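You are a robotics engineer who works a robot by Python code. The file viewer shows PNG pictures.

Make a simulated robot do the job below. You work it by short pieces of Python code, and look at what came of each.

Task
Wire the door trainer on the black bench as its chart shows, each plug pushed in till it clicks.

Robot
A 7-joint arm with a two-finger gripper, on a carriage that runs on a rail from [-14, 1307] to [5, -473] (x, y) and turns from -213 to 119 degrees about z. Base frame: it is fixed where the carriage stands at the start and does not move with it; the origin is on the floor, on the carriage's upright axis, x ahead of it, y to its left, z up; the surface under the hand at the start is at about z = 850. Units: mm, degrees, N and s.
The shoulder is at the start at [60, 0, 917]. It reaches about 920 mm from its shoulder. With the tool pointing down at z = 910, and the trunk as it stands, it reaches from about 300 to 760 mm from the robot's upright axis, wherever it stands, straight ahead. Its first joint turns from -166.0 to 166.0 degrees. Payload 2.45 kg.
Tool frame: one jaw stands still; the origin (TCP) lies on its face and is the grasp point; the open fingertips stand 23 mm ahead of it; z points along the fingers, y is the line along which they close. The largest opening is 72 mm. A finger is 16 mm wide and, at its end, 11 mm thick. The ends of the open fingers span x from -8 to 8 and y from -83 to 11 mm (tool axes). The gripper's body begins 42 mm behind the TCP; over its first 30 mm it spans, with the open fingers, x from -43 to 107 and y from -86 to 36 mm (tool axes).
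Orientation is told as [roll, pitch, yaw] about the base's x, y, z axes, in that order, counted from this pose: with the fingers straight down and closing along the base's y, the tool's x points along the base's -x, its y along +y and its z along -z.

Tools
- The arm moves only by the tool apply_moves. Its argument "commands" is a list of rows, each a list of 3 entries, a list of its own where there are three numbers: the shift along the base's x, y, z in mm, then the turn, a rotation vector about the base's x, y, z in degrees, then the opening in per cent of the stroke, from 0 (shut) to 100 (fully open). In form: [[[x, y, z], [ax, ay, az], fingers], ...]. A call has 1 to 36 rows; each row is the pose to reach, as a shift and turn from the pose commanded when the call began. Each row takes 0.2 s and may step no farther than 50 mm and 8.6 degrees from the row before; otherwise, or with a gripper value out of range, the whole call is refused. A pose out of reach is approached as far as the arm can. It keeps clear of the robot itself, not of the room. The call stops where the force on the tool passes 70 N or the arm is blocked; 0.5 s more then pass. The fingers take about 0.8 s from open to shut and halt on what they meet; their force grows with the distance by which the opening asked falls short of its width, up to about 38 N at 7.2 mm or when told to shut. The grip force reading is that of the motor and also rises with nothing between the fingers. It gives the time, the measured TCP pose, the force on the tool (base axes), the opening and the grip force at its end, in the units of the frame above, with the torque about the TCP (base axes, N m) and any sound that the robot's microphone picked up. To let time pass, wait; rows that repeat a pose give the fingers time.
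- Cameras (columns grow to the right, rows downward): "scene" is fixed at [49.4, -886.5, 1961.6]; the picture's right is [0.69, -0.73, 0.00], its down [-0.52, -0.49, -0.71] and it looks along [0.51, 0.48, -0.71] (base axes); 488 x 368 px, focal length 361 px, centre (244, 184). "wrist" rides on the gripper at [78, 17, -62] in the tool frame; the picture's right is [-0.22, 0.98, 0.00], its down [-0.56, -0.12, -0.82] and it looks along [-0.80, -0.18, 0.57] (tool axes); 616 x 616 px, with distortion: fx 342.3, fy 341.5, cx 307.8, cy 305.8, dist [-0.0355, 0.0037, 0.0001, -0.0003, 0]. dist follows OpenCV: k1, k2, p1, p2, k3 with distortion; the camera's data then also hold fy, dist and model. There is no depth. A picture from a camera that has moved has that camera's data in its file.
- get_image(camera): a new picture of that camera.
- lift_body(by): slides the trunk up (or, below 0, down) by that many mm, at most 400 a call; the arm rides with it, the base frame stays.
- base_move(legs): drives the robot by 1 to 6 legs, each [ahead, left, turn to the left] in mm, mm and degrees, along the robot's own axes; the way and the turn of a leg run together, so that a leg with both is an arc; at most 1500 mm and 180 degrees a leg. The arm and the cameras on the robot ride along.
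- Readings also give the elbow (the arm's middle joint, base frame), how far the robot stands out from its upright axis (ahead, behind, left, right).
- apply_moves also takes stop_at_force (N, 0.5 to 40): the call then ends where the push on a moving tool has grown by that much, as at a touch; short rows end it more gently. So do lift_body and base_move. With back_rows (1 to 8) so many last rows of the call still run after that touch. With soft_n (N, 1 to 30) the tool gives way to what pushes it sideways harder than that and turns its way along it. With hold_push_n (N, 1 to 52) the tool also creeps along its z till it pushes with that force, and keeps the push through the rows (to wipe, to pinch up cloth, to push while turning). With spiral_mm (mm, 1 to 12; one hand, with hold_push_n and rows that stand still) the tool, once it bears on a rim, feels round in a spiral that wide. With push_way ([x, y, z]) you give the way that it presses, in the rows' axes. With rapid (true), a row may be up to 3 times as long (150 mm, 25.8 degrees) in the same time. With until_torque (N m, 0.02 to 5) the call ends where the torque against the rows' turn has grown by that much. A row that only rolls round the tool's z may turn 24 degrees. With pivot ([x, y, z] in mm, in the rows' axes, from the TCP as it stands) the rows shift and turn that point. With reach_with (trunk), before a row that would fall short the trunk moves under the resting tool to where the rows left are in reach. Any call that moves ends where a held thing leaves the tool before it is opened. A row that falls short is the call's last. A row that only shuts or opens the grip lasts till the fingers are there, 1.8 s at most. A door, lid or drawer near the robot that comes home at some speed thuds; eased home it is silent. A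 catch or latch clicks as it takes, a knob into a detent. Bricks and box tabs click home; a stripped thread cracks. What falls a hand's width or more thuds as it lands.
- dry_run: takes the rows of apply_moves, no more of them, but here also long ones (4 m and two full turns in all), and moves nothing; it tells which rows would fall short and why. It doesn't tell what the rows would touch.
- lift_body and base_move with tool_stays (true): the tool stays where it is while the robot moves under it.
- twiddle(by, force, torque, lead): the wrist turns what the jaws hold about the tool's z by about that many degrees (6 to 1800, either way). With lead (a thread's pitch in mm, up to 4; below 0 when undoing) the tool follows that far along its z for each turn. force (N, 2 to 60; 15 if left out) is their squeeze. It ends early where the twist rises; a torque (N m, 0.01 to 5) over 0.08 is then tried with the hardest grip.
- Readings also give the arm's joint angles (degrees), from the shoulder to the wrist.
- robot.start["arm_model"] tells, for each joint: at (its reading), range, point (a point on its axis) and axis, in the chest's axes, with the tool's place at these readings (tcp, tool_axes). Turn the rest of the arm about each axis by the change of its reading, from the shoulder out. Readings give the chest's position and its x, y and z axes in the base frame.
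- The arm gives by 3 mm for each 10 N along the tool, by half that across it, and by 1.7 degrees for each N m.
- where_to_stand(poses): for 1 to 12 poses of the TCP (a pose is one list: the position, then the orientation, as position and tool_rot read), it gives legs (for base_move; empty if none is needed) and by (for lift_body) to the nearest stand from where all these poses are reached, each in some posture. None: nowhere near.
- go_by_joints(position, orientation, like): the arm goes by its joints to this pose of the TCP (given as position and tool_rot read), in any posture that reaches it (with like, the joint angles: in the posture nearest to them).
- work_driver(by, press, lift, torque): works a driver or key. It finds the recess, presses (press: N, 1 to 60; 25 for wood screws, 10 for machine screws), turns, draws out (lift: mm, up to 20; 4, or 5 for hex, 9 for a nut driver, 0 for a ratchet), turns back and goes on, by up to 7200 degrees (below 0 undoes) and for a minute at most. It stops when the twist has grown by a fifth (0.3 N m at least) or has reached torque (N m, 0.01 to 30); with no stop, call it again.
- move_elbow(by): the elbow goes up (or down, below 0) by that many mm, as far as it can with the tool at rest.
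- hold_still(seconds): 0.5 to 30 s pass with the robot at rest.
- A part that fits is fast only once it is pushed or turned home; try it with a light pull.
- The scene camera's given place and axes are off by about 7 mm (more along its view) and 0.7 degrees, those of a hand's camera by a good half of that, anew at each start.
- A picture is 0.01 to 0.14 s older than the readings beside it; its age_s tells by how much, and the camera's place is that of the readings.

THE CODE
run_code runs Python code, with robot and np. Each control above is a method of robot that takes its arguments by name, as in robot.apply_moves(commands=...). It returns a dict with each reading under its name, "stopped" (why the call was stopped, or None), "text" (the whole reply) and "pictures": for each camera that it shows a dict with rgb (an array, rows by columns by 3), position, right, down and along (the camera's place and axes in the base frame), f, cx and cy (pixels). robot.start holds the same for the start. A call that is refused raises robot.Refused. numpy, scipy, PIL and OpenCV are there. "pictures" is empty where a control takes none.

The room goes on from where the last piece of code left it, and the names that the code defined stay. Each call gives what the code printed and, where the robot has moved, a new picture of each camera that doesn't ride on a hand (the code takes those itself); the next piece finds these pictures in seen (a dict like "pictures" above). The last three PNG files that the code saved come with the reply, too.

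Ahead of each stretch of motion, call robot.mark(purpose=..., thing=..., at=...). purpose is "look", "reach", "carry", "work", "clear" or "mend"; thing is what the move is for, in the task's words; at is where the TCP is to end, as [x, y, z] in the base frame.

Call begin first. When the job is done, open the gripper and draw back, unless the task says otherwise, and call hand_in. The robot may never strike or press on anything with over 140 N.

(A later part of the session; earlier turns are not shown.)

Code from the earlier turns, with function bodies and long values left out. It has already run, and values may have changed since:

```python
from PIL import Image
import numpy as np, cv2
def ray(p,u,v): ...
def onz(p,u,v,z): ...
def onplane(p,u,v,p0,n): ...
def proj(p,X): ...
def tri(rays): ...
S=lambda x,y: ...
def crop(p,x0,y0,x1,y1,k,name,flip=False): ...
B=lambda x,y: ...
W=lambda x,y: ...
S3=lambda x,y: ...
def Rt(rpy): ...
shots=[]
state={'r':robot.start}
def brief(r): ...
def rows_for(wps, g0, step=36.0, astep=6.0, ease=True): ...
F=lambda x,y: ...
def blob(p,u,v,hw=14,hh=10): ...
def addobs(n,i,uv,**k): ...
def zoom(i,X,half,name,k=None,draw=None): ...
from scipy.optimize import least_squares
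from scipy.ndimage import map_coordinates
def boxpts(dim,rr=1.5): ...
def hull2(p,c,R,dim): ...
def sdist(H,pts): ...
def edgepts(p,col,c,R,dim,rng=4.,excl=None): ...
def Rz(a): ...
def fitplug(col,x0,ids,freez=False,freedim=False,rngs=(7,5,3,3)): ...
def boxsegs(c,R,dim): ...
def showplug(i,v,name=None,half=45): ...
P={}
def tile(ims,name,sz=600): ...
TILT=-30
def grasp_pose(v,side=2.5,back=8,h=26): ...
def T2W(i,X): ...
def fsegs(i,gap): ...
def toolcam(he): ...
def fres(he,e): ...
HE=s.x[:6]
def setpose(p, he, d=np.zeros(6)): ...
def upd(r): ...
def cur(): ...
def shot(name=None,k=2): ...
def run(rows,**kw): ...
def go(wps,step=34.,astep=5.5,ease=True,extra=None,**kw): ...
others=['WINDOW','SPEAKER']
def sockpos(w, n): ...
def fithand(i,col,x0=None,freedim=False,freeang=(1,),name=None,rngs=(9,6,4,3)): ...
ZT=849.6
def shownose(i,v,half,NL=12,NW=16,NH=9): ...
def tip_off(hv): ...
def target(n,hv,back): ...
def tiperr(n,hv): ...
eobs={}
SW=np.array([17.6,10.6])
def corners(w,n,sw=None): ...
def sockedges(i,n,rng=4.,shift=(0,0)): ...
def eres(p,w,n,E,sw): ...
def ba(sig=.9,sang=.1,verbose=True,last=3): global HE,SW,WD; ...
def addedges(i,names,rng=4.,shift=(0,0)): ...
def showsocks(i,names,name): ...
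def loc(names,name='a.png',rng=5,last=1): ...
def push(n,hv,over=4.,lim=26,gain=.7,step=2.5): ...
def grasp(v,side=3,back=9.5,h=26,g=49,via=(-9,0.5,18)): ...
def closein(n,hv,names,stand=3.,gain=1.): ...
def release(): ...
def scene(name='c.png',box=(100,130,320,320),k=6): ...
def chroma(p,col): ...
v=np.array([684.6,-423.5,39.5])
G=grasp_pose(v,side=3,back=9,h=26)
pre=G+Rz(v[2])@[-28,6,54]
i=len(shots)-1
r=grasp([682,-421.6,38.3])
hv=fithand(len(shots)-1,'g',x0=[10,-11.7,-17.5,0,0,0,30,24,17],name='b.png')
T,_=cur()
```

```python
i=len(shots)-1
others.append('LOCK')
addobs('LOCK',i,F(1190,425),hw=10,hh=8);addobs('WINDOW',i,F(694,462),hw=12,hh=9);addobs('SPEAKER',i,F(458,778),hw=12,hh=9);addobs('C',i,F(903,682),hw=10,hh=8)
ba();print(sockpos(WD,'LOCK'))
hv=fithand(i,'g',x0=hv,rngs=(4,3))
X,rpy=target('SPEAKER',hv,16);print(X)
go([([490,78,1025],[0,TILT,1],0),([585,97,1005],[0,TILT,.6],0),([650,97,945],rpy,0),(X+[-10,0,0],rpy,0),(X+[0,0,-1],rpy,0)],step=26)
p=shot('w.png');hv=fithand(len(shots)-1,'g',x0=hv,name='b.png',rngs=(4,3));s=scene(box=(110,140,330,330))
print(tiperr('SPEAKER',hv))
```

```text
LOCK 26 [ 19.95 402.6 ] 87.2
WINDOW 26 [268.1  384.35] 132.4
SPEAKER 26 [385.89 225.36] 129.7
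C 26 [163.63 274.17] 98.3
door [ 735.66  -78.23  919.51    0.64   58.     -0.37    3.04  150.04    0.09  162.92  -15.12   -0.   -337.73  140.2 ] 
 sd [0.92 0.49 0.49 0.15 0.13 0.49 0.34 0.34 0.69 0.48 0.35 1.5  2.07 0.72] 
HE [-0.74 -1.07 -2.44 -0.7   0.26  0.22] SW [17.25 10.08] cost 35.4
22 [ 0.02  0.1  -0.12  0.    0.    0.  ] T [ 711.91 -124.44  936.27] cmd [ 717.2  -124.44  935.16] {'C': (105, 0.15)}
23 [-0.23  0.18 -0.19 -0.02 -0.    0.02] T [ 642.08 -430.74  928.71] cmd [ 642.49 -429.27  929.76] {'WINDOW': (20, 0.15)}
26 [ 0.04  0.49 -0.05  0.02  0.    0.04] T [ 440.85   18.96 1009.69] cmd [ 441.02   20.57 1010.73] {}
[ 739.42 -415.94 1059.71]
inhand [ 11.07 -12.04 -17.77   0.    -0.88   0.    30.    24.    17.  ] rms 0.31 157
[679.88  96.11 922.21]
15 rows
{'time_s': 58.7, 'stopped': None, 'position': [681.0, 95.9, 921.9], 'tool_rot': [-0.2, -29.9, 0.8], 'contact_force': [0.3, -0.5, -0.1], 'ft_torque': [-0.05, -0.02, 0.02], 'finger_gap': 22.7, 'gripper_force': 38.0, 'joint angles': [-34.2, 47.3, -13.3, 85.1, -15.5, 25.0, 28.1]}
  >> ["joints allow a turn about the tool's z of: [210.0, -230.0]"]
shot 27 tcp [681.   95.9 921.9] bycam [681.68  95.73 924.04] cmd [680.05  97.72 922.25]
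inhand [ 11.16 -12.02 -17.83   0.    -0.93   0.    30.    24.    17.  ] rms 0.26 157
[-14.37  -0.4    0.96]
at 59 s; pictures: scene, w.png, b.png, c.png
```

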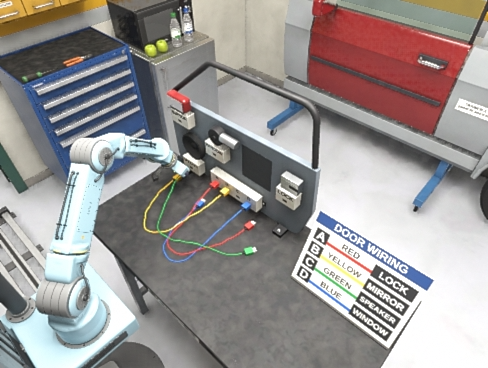

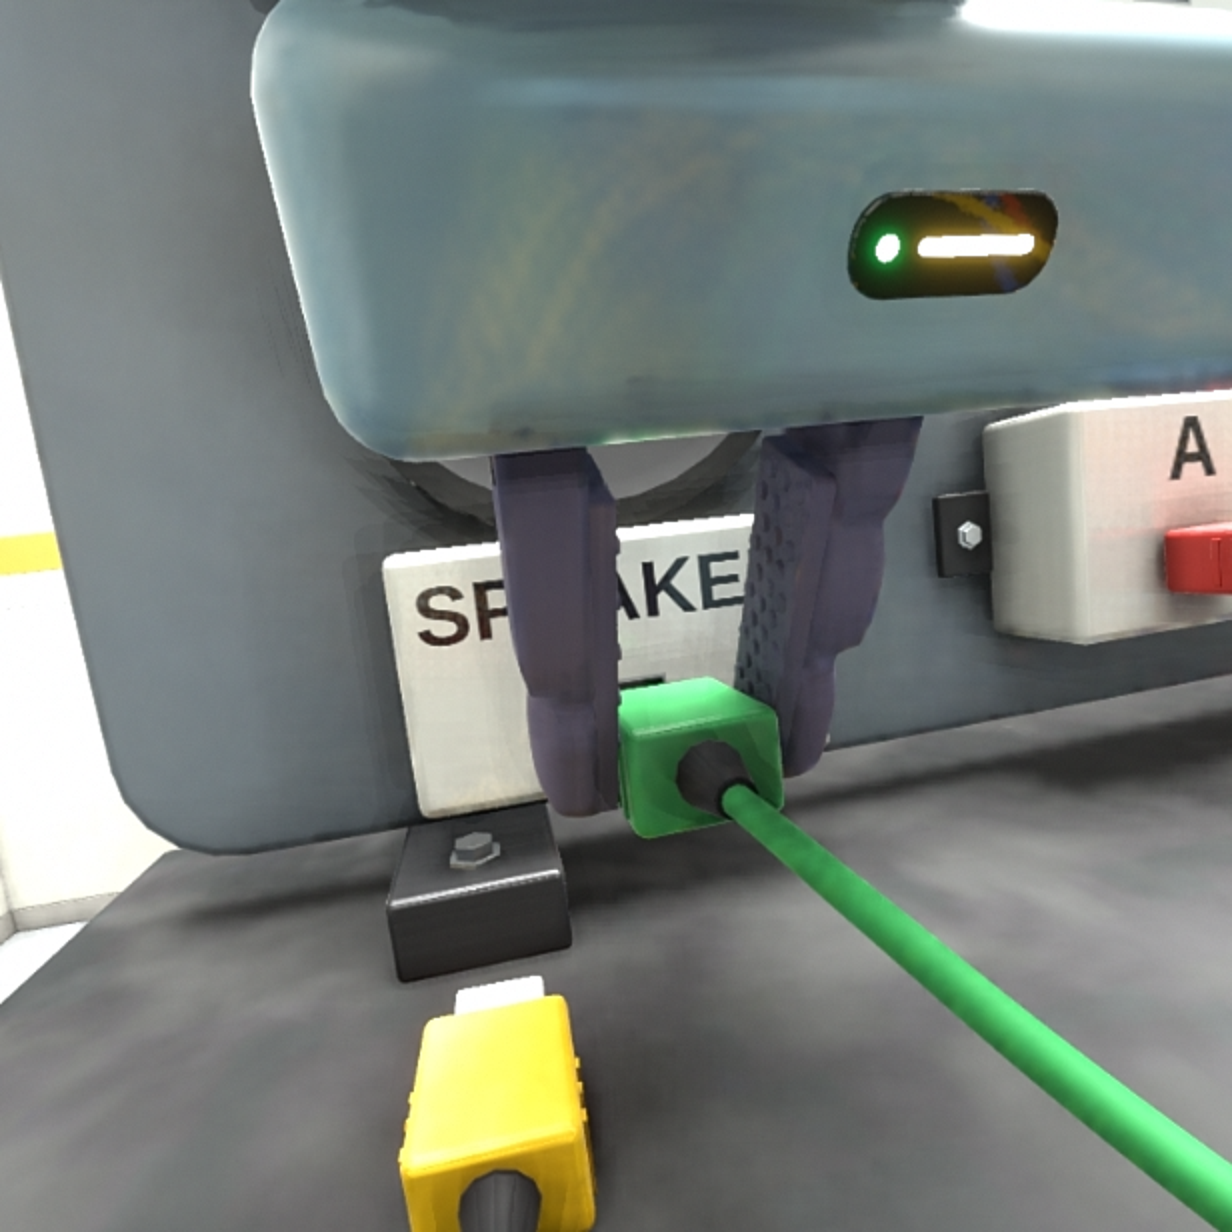

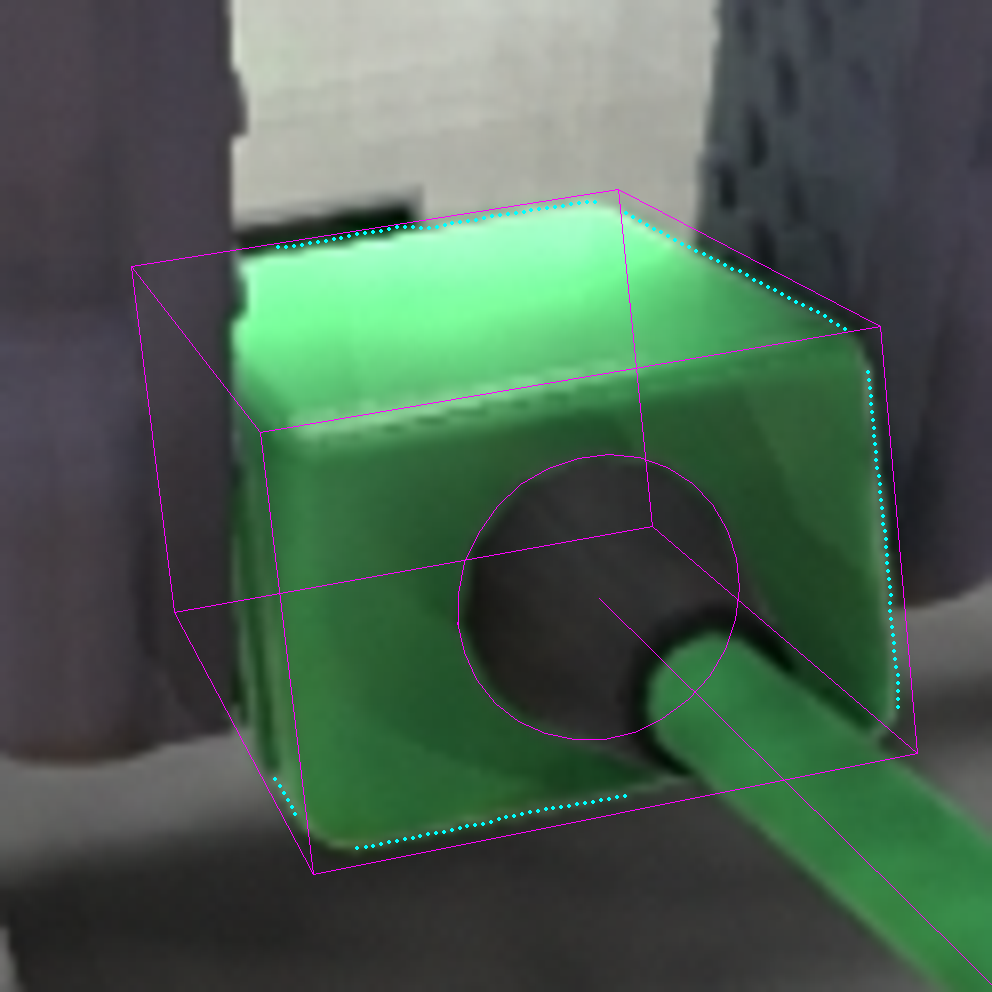

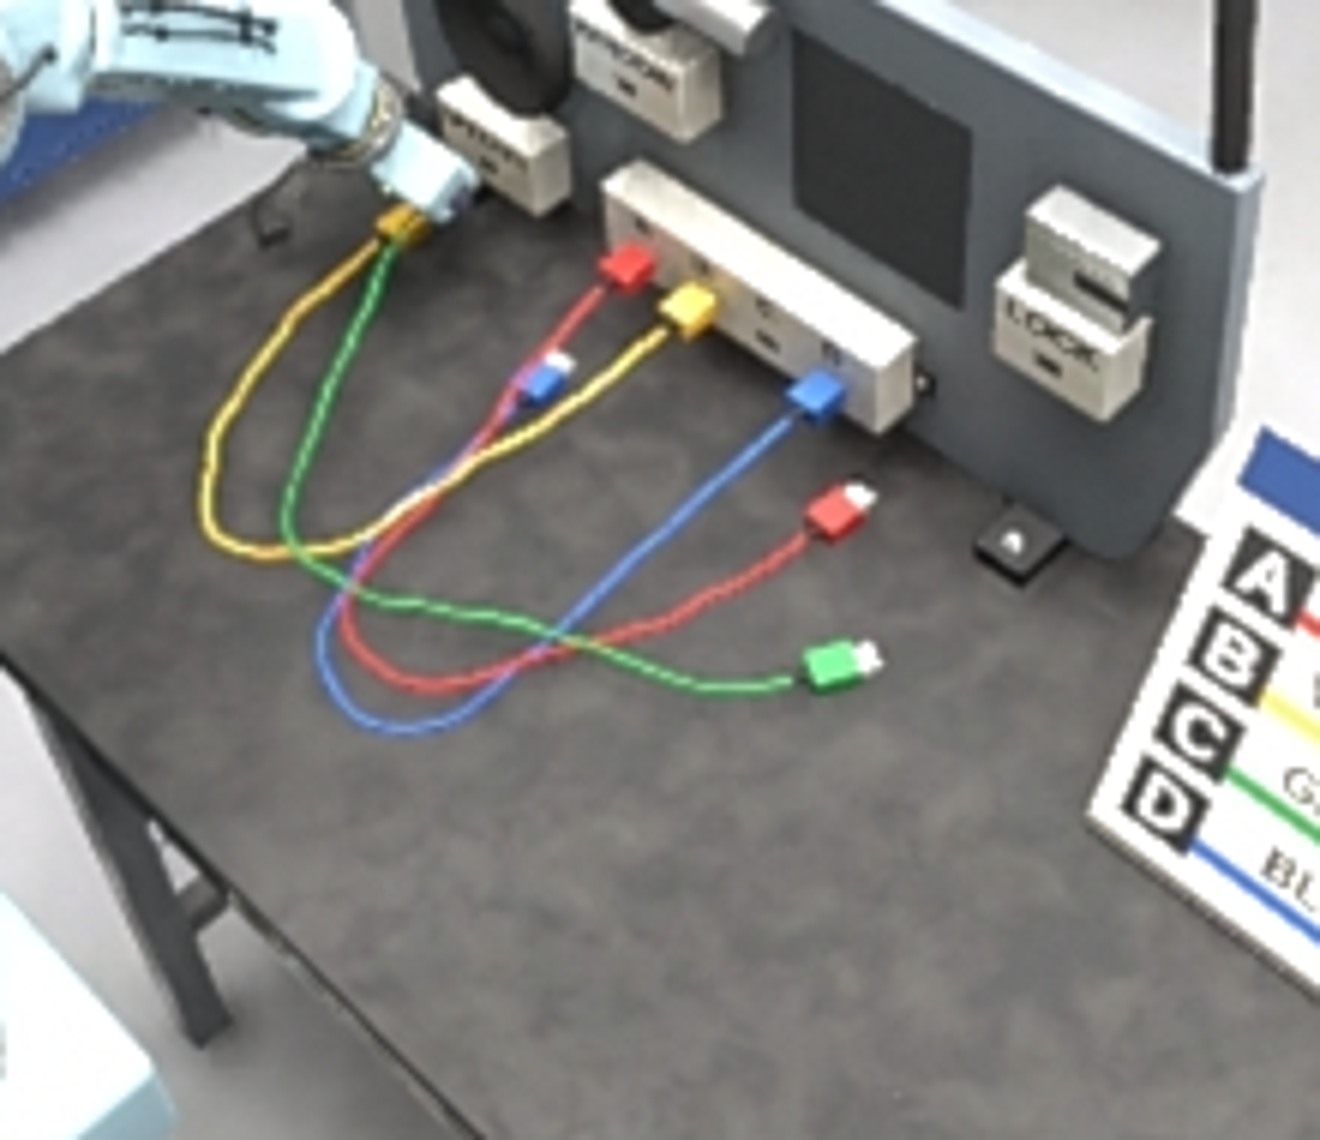

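```python
pobs={}
def ortho(i,n,yy,zz):
    X=sockpos(WD,n)+np.stack([0*yy,yy,zz],-1).reshape(-1,3)@Rz(WD[3]).T
    q=proj(shots[i],X);return map_coordinates(shots[i]['rgb'].astype(np.float32).mean(2),[q[:,1],q[:,0]],order=1,mode='nearest').reshape(yy.shape)
def orthoshow(ids,n,name):
    yy,zz=np.meshgrid(np.arange(60,-60,-.2),np.arange(50,-30,-.2))
    Image.fromarray(np.vstack([ortho(i,n,yy,zz) for i in ids]).clip(0,255).astype(np.uint8)).save(name)
def patch(i,ref,n,cy,cz,hy,hz,S=3.,st=.1):
    from scipy.ndimage import gaussian_filter
    yy,zz=np.meshgrid(np.arange(-hy,hy+1e-6,st)+cy,np.arange(-hz,hz+1e-6,st)+cz);A_=gaussian_filter(ortho(ref,n,yy,zz),2)
    yy,zz=np.meshgrid(np.arange(-hy-S,hy+S+1e-6,st)+cy,np.arange(-hz-S,hz+S+1e-6,st)+cz);B_=gaussian_filter(ortho(i,n,yy,zz),2)
    m=cv2.matchTemplate(B_,A_,cv2.TM_CCOEFF_NORMED);a,b=np.unravel_index(m.argmax(),m.shape);dy,dz=b*st-S,a*st-S
    uv=proj(shots[i],sockpos(WD,n)+Rz(WD[3])@[0,cy+dy,cz+dz])[0];print(n,(cy,cz),'shift',round(dy,2),round(dz,2),'ncc',m.max().round(3))
    if m.max()>.9: pobs.setdefault((i,n),[]).append([cy,cz,*uv])
def solve_last(n):
    # pose of the last picture from its patches and socket edges, the door held fixed
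    i=len(shots)-1;p=shots[i]
    def res(d):
        setpose(p,HE,d);out=[d[:3]/.9,d[3:]/.1]
        for cy,cz,u,v in pobs.get((i,n),[]): out.append((proj(p,sockpos(WD,n)+Rz(WD[3])@[0,cy,cz])[0]-[u,v])/.4)
        for (j,m),E in eobs.items():
            if j==i:
                cnt=np.bincount(E[:,0].astype(int),minlength=4)[E[:,0].astype(int)];out.append(eres(p,WD,m,E,SW)/.4/np.sqrt(np.maximum(cnt,6)))
        return np.concatenate(out)
    s=least_squares(res,np.zeros(6));res(s.x);state['T']=p['T'];state['Rt']=p['Rtool'];print('d',s.x,'cost',s.cost.round(2),'T',p['T'])
i=len(shots)-1
orthoshow([17,i],'SPEAKER','b.png')
patch(i,17,'SPEAKER',35,22,6,8);patch(i,17,'SPEAKER',45,-18,4,4,S=2.5);patch(i,17,'SPEAKER',45,32,4,4,S=2.5)
addedges(i,['SPEAKER'],3);solve_last('SPEAKER');showsocks(i,['SPEAKER'],'a.png');print(tiperr('SPEAKER',hv))
```

```text
SPEAKER (35, 22) shift 0.1 0.0 ncc 0.992
SPEAKER (45, -18) shift -1.5 0.4 ncc 0.985
SPEAKER (45, 32) shift 0.1 -0.1 ncc 0.995
d [-1.14  0.26  0.06  0.2   0.04  0.02] cost 26.37 T [680.2   96.07 923.03]
[-15.51  -0.05   0.96]
at 59 s; pictures: b.png, a.png
```

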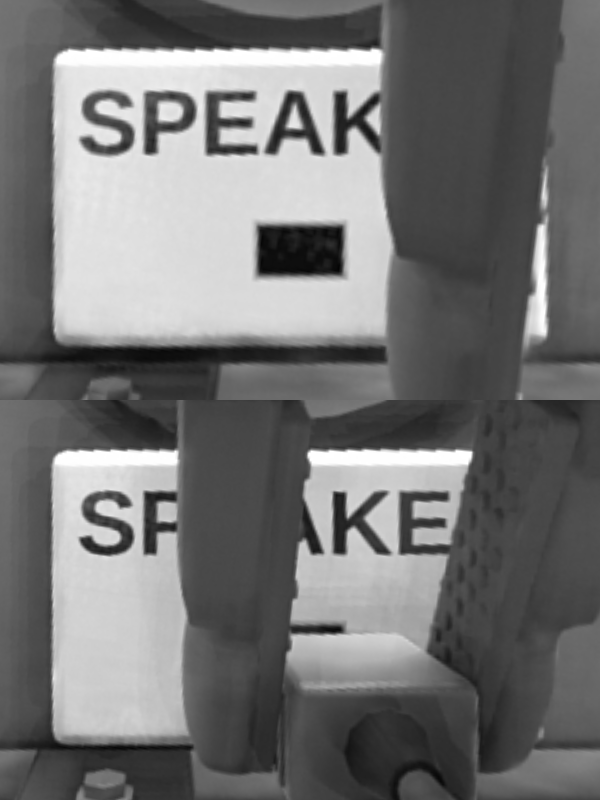

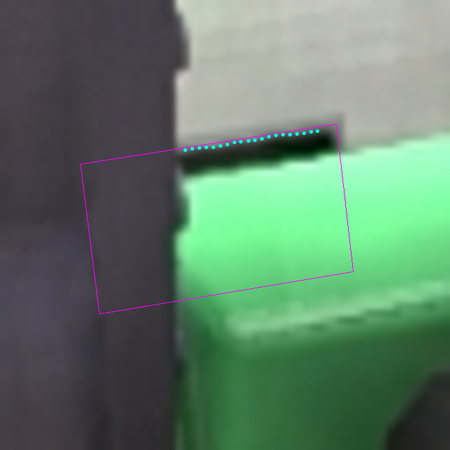

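```python
def locsingle(n,ref,pl):
    i=len(shots)-1;pobs[i,n]=[]
    for q in pl: patch(i,ref,n,*q)
    solve_last(n)
PLS=[(38,25,6,8),(48,38,4,4),(-10,25,6,8)]
setpose(shots[-1],HE);locsingle('SPEAKER',17,PLS);print(tiperr('SPEAKER',hv))
def closein2(n,hv,ref,pl,stand=3.5):
    e=tiperr(n,hv);d=Rz(WD[3])@(np.array([-stand,0,0])-e)
    run([[(d*[.45,.7,.7]).tolist(),[0,0,0],0],[(d*[.85,1,1]).tolist(),[0,0,0],0],[d.tolist(),[0,0,0],0]])
    shot();locsingle(n,ref,pl);e=tiperr(n,hv);print('tip',e);return e
robot.mark(purpose='work',thing='green plug into socket SPEAKER',at=[708,96,922])
e=closein2('SPEAKER',hv,17,PLS)
orthoshow([17,len(shots)-1],'SPEAKER','b.png')
if np.abs(e[1:]).max()<1.5 and len(pobs[len(shots)-1,'SPEAKER'])>=2:
    r=push('SPEAKER',hv,gain=.85);shot('w.png');locsingle('SPEAKER',17,PLS);print(tiperr('SPEAKER',hv))
```

```text
SPEAKER (38, 25) shift 0.1 0.0 ncc 0.989
SPEAKER (48, 38) shift 0.3 -0.2 ncc 0.998
SPEAKER (-10, 25) shift 0.2 0.0 ncc 0.988
d [-0.1  -0.19  0.05  0.04  0.   -0.  ] cost 0.86 T [681.24  95.62 923.02]
[-14.47  -0.58   1.  ]
3 rows
{'time_s': 59.6, 'stopped': None, 'position': [691.7, 97.0, 921.1], 'tool_rot': [-0.3, -29.8, 0.8], 'contact_force': [0.1, -1.1, 0.6], 'ft_torque': [-0.02, -0.01, 0.0], 'finger_gap': 22.7, 'gripper_force': 38.3, 'joint angles': [-33.4, 48.6, -12.8, 82.3, -15.7, 26.7, 27.0]}
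  >> ["joints allow a turn about the tool's z of: [210.0, -230.0]"]
shot 28 tcp [691.7  97.  921.1] bycam [692.36  98.25 922.47] cmd [691.01  98.42 921.25]
SPEAKER (38, 25) shift 0.1 -0.5 ncc 0.986
SPEAKER (48, 38) shift 0.3 -0.6 ncc 0.996
SPEAKER (-10, 25) shift 0.3 -0.5 ncc 0.985
d [-0.15 -0.22  0.53  0.02 -0.   -0.  ] cost 0.77 T [691.88  97.41 922.31]
tip [-3.84  1.08  0.24]
8 rows
{'time_s': 61.6, 'stopped': None, 'position': [707.5, 97.4, 921.5], 'tool_rot': [-0.4, -29.4, 0.2], 'contact_force': [-9.9, -3.4, 0.1], 'ft_torque': [-0.01, 0.19, -0.17], 'finger_gap': 22.7, 'gripper_force': 37.8, 'joint angles': [-31.8, 50.6, -11.9, 77.6, -16.0, 30.2, 25.0]}
  >> ["joints allow a turn about the tool's z of: [210.0, -220.0]", 'heard: snap']
shot 29 tcp [707.5  97.4 921.5] bycam [708.89  97.63 922.74] cmd [710.86  97.72 921.04]
SPEAKER (38, 25) shift 1.1 0.0 ncc 0.986
SPEAKER (48, 38) shift 1.3 -0.2 ncc 0.993
SPEAKER (-10, 25) shift 1.3 0.0 ncc 0.979
d [-0.19 -1.21  0.07  0.04  0.   -0.01] cost 2.0 T [708.    96.31 922.19]
[12.02 -0.62 -0.12]
at 62 s; pictures: scene, b.png, w.png
```

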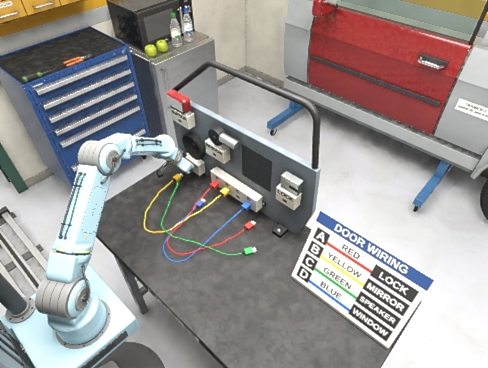

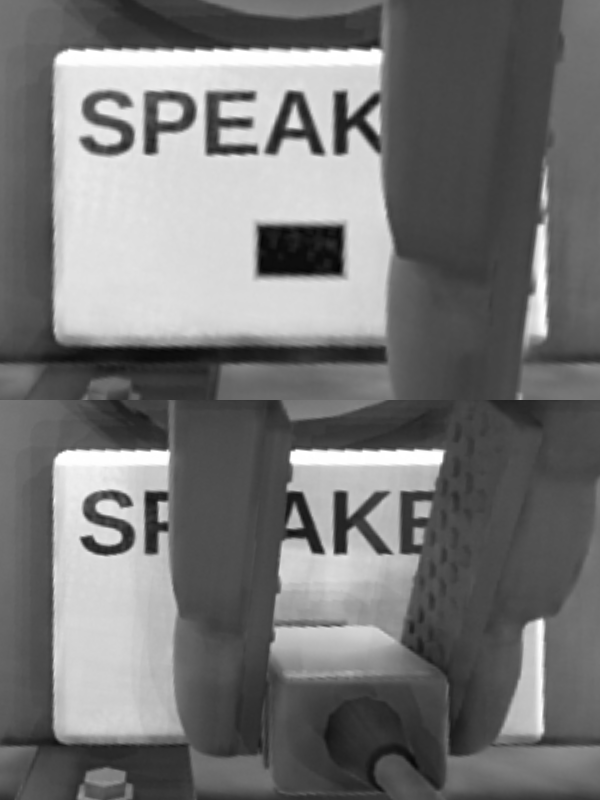

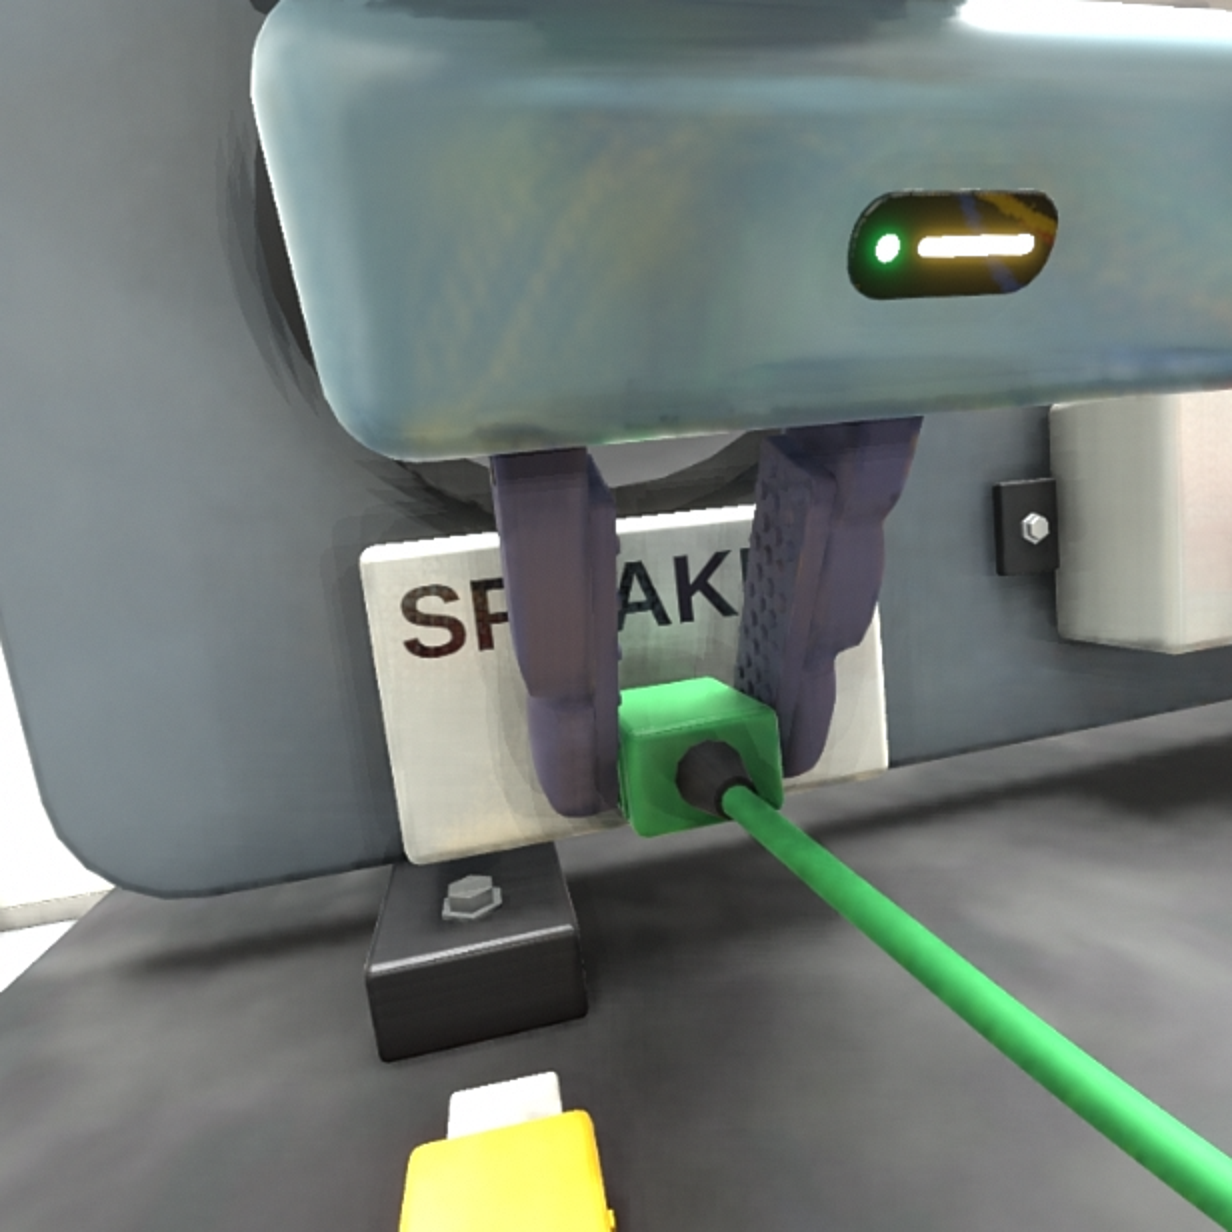

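```python
s=scene(name='c.png',box=(225,210,275,270),k=20)
C=chroma(s,'g');sub=C[240:262,238:262];m=(sub>70).astype(np.uint8);m=cv2.morphologyEx(m,cv2.MORPH_OPEN,np.ones((3,3)))
ys,xs=np.nonzero(m);c=onz(s,xs.mean()+238,ys.mean()+240,860);print(c)
g=s['rgb'][240:262,238:262].min(2).astype(float);w=np.clip(g-170,0,None);ys,xs=np.mgrid[:22,:24];nn=onz(s,(w*xs).sum()/w.sum()+238,(w*ys).sum()/w.sum()+240,860.5);print(nn,np.degrees(np.arctan2(*(nn-c)[[1,0]])))
```

```text
[ 609.82 -378.52  860.  ]
[ 627.   -391.06  860.5 ] -36.127061260943854
at 62 s; pictures: c.png
```

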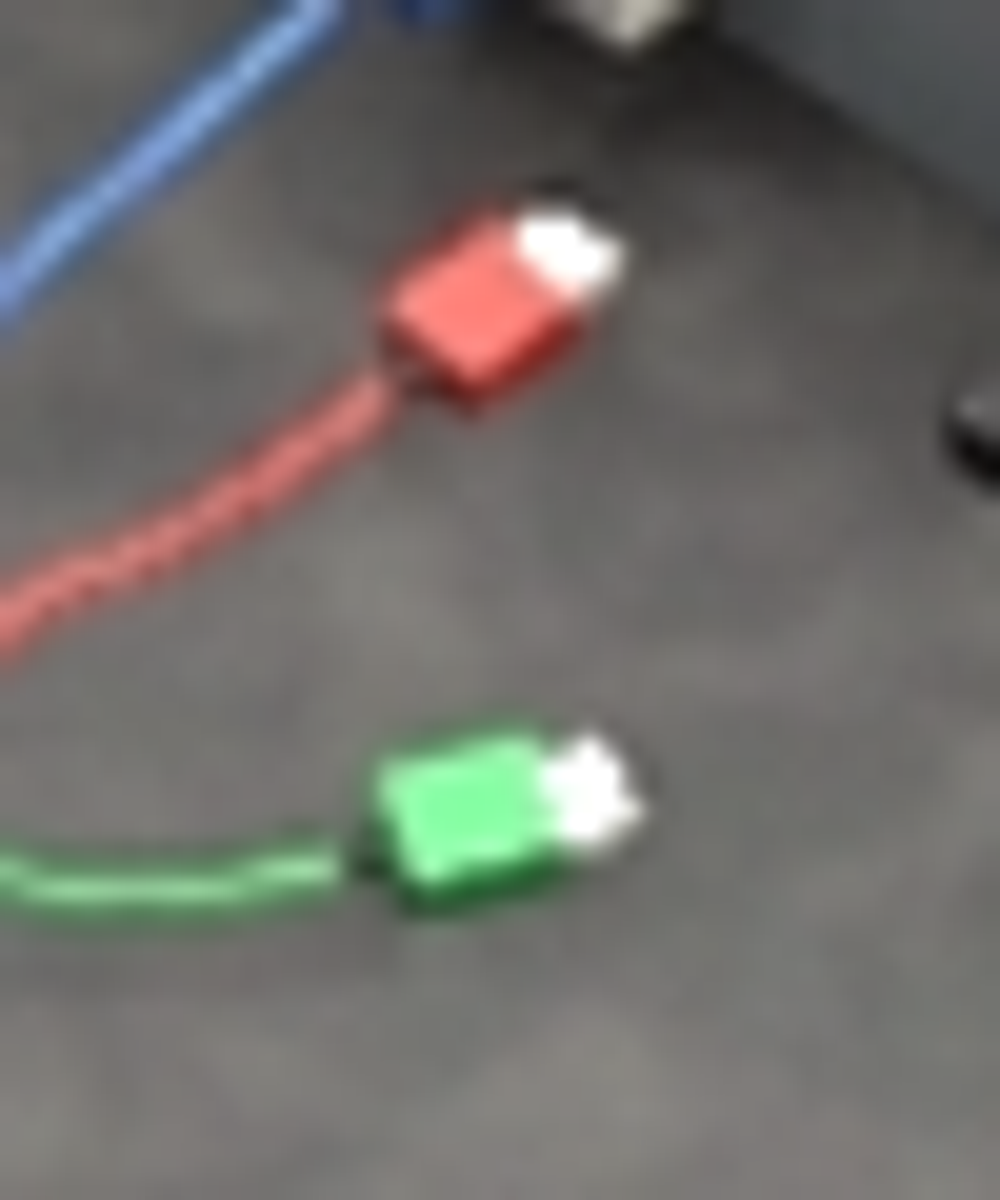

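```python
robot.mark(purpose='clear',thing='green plug in socket SPEAKER',at=[675,98,955])
release()
v=np.array([608,-371,-36.]);G=grasp_pose(v,side=3,back=9,h=26);pre=G+Rz(v[2])@[-28,0,52];print(G,pre)
T,_=cur()
wps=[(T+[-18,1,24],[0,TILT,.5],47),(T+[-48,-30,54],[0,TILT,-2],49),([625,-130,988],[0,TILT,-16],52),([590,-305,962],[0,TILT,-33],54),(pre,[0,TILT,v[2]],54)]
d=robot.dry_run(commands=rows_for(wps,state['g'],32,5.5));print(d['text'])
if 'every row' in d['text']:
    robot.mark(purpose='reach',thing='green plug',at=G.round(0).tolist())
    go(wps,step=32)
    p=shot('w.png');s=scene(box=(110,140,330,330))
```

```text
2 rows
{'time_s': 62.5, 'stopped': None, 'position': [709.3, 97.8, 921.7], 'tool_rot': [0.0, -29.8, 0.5], 'contact_force': [-0.4, 0.0, -0.4], 'ft_torque': [-0.01, 0.0, 0.01], 'finger_gap': 33.9, 'gripper_force': 0.1, 'joint angles': [-31.7, 50.6, -11.5, 77.8, -15.8, 29.3, 24.9]}
  >> ["joints allow a turn about the tool's z of: [210.0, -230.0]"]
[ 609.54 -353.57  875.6 ] [ 586.88 -337.12  927.6 ]
every row is in reach
20 rows
{'time_s': 66.9, 'stopped': None, 'position': [584.4, -337.8, 926.5], 'tool_rot': [-0.3, -29.6, -35.6], 'contact_force': [-0.2, -1.0, -0.4], 'ft_torque': [-0.01, 0.02, 0.01], 'finger_gap': 38.9, 'gripper_force': 0.1, 'joint angles': [1.3, 34.9, -18.3, 113.0, -6.8, 6.6, 25.1]}
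  >> ["joints allow a turn about the tool's z of: [230.0, -260.0]"]
shot 30 tcp [ 584.4 -337.8  926.5] bycam [ 585.16 -337.11  926.53] cmd [ 584.94 -335.7   926.94]
at 67 s; pictures: scene, w.png, c.png
```

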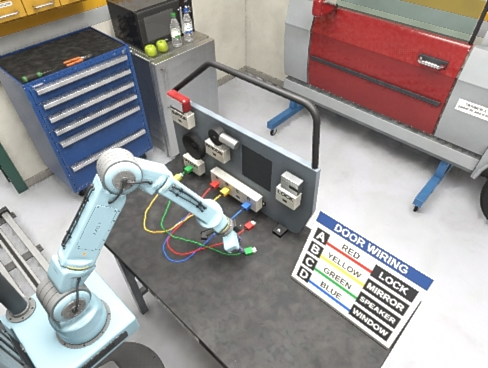

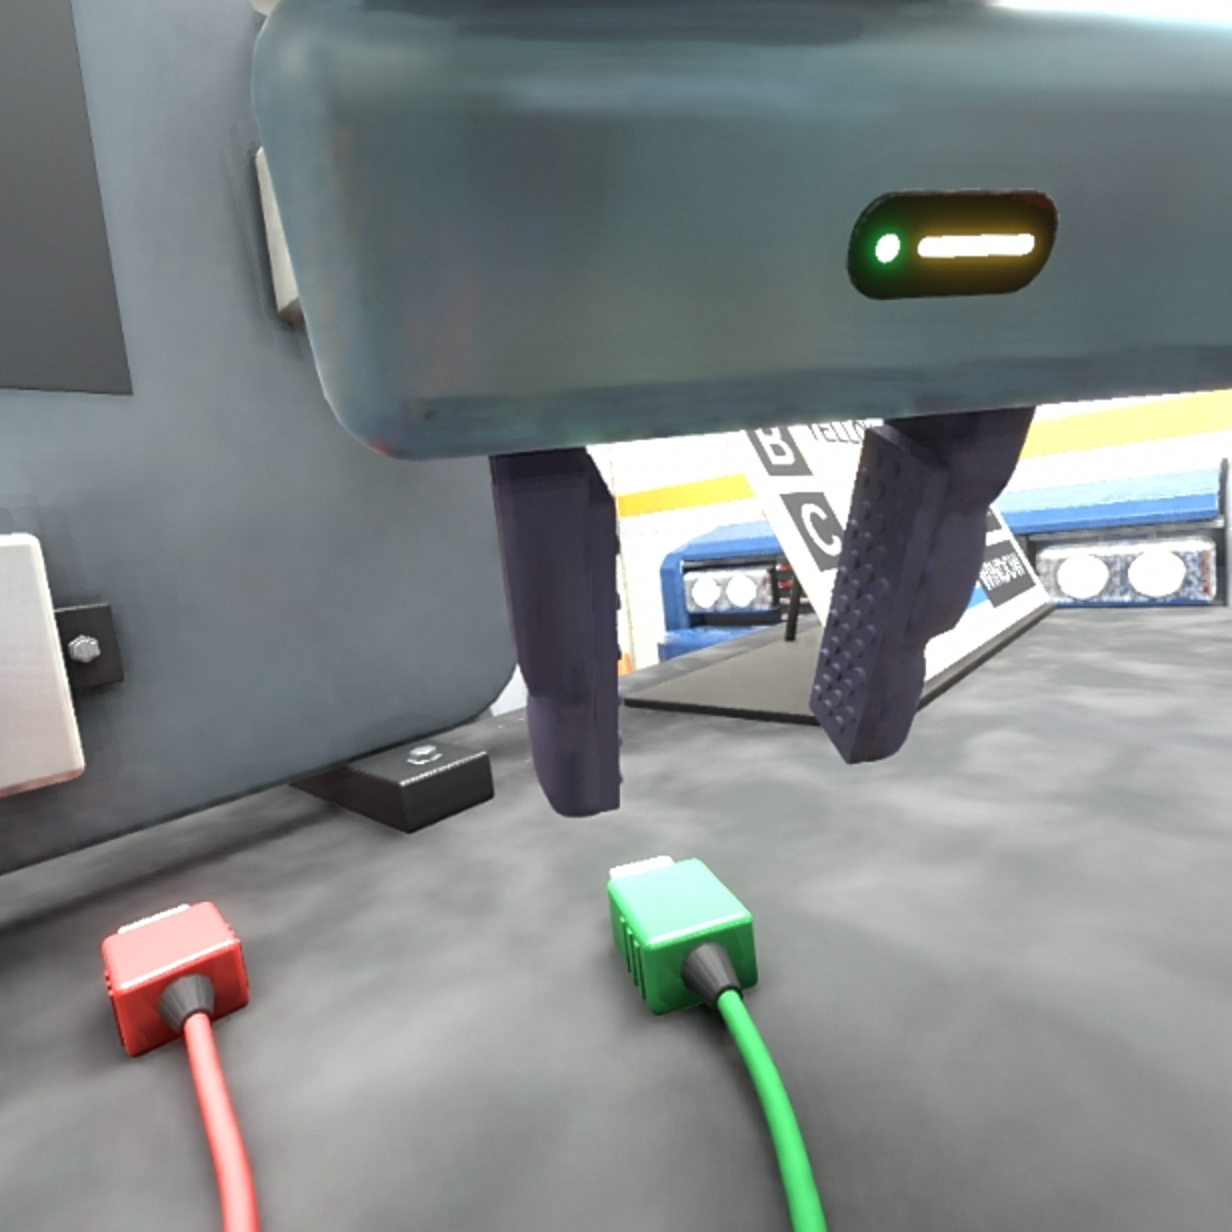

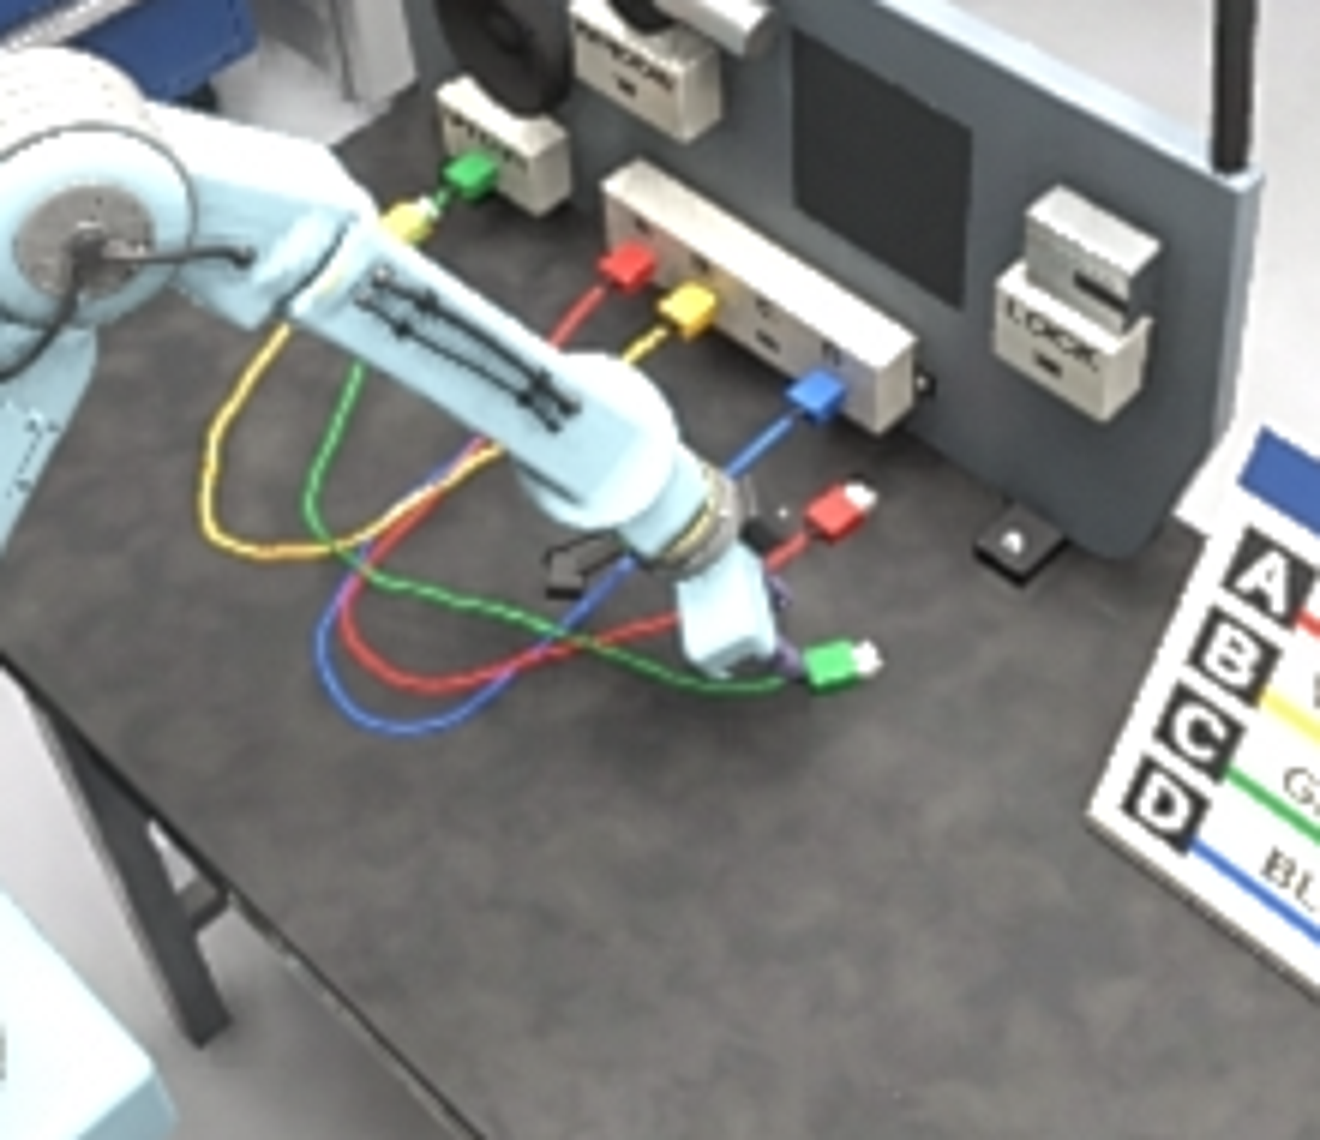

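```python
i=len(shots)-1
for n,q,yw in(('g2',(683,935),-32),('r2',(176,975),-5)):
    c=onz(shots[i],*F(*q),858);fitplug(n[0],[c[0],c[1],yw],[i],freez=True);P[n]=fitplug(n[0],[c[0],c[1],yw],[i])
tile([showplug(i,P[n],half=60) for n in('g2','r2')],'a.png')
```

```text
g [ 609.16 -372.97  -30.78  849.32   30.     24.     17.  ] rms 0.59 [189]
g [ 608.89 -372.67  -30.95  849.6    30.     24.     17.  ] rms 0.63 [189]
r [ 694.31 -293.86   -3.39  850.57   30.     24.     17.  ] rms 0.99 [192]
r [ 696.08 -294.13   -2.79  849.6    30.     24.     17.  ] rms 0.94 [188]
at 67 s; pictures: a.png
```

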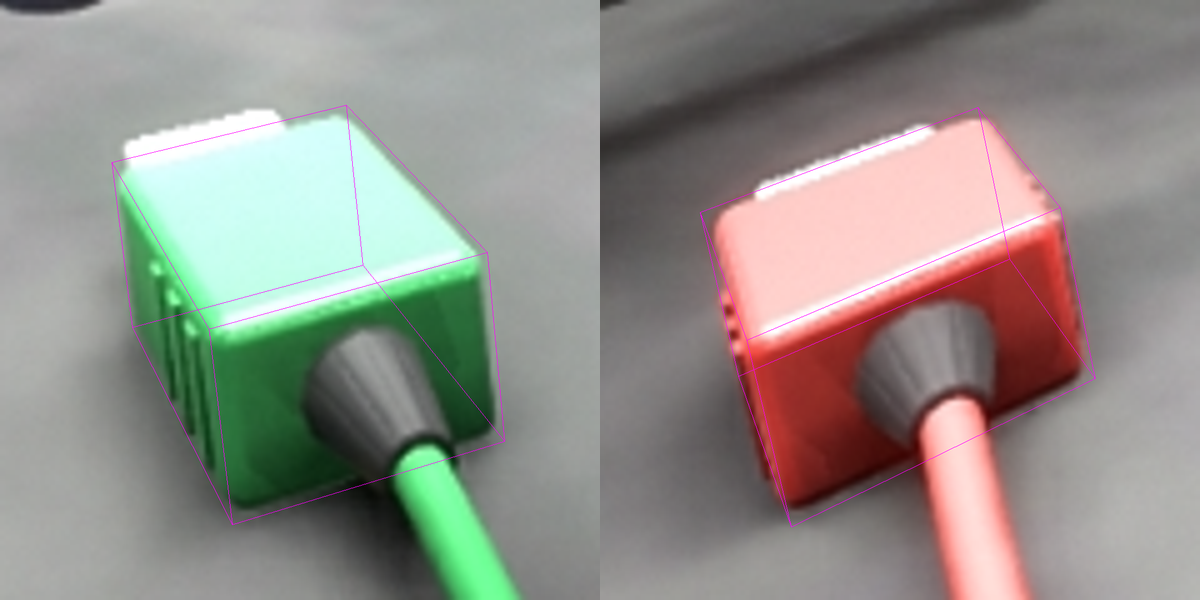

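```python
r=grasp([609,-372.8,-31])
p=shot('w0.png');hv=fithand(len(shots)-1,'g',x0=[10,-11.7,-17.5,0,0,0,30,24,17])
assert 21<r['finger_gap']<24.5 and abs(hv[4])<3
X,rpy=target('C',hv,14);print(X)
robot.mark(purpose='carry',thing='green plug to socket C',at=(X+[14,0,0]).round(0).tolist())
T,_=cur()
go([(T+[0,4,30],[0,TILT,-29],0),([620,-312,957],[0,TILT,-18],0),([640,-245,975],[0,TILT,-7],0),([662,-187,956],rpy,0),(X+[-9,0,1],rpy,0),(X,rpy,0)],step=26)
p=shot('w.png');hv=fithand(len(shots)-1,'g',x0=hv,name='b.png',rngs=(4,3));print(tiperr('C',hv))
orthoshow([14,len(shots)-1],'C','a.png')
```

```text
6 rows
{'time_s': 68.6, 'stopped': None, 'position': [608.0, -354.3, 875.5], 'tool_rot': [-0.1, -30.2, -30.9], 'contact_force': [0.5, -0.3, 0.1], 'ft_torque': [-0.01, 0.0, 0.01], 'finger_gap': 36.0, 'gripper_force': 0.2, 'joint angles': [8.5, 42.1, -11.7, 109.0, -7.3, 0.4, 22.8]}
  >> ["joints allow a turn about the tool's z of: [320.0, -350.0]"]
shot 31 tcp [ 608.  -354.3  875.5] bycam [ 609.01 -354.22  876.92] cmd [ 608.74 -353.3   876.03]
1 rows
{'time_s': 69.3, 'stopped': None, 'position': [608.0, -354.3, 875.4], 'tool_rot': [-0.1, -30.2, -30.9], 'contact_force': [-0.1, 0.3, 0.4], 'ft_torque': [0.01, 0.02, 0.0], 'finger_gap': 23.0, 'gripper_force': 37.7, 'joint angles': [8.5, 42.1, -11.7, 109.0, -7.3, 0.4, 22.8]}
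  >> ['mean force: [-0.24, -0.06, -0.15]', "joints allow a turn about the tool's z of: [320.0, -350.0]"]
shot 32 tcp [ 608.  -354.3  875.4] bycam [ 609.01 -354.22  876.82] cmd [ 608.74 -353.3   876.03]
inhand [ 11.42 -12.14 -17.73   0.     0.23   0.    30.    24.    17.  ] rms 0.21 74
[ 684.37 -182.66  937.23]
13 rows
{'time_s': 72.4, 'stopped': None, 'position': [686.6, -181.2, 937.8], 'tool_rot': [0.1, -29.8, 0.7], 'contact_force': [-0.5, -0.5, 0.0], 'ft_torque': [0.01, 0.02, -0.02], 'finger_gap': 23.0, 'gripper_force': 38.0, 'joint angles': [8.3, 39.5, 9.2, 98.1, -21.3, 15.4, 8.6]}
  >> ["joints allow a turn about the tool's z of: [250.0, -220.0]"]
shot 33 tcp [ 686.6 -181.2  937.8] bycam [ 686.44 -181.59  937.87] cmd [ 684.6  -181.7   937.15]
inhand [ 10.8  -11.84 -17.51   0.    -0.05   0.    30.    24.    17.  ] rms 0.17 155
[-12.51   1.65   0.73]
at 72 s; pictures: scene, w.png, b.png, a.png
```

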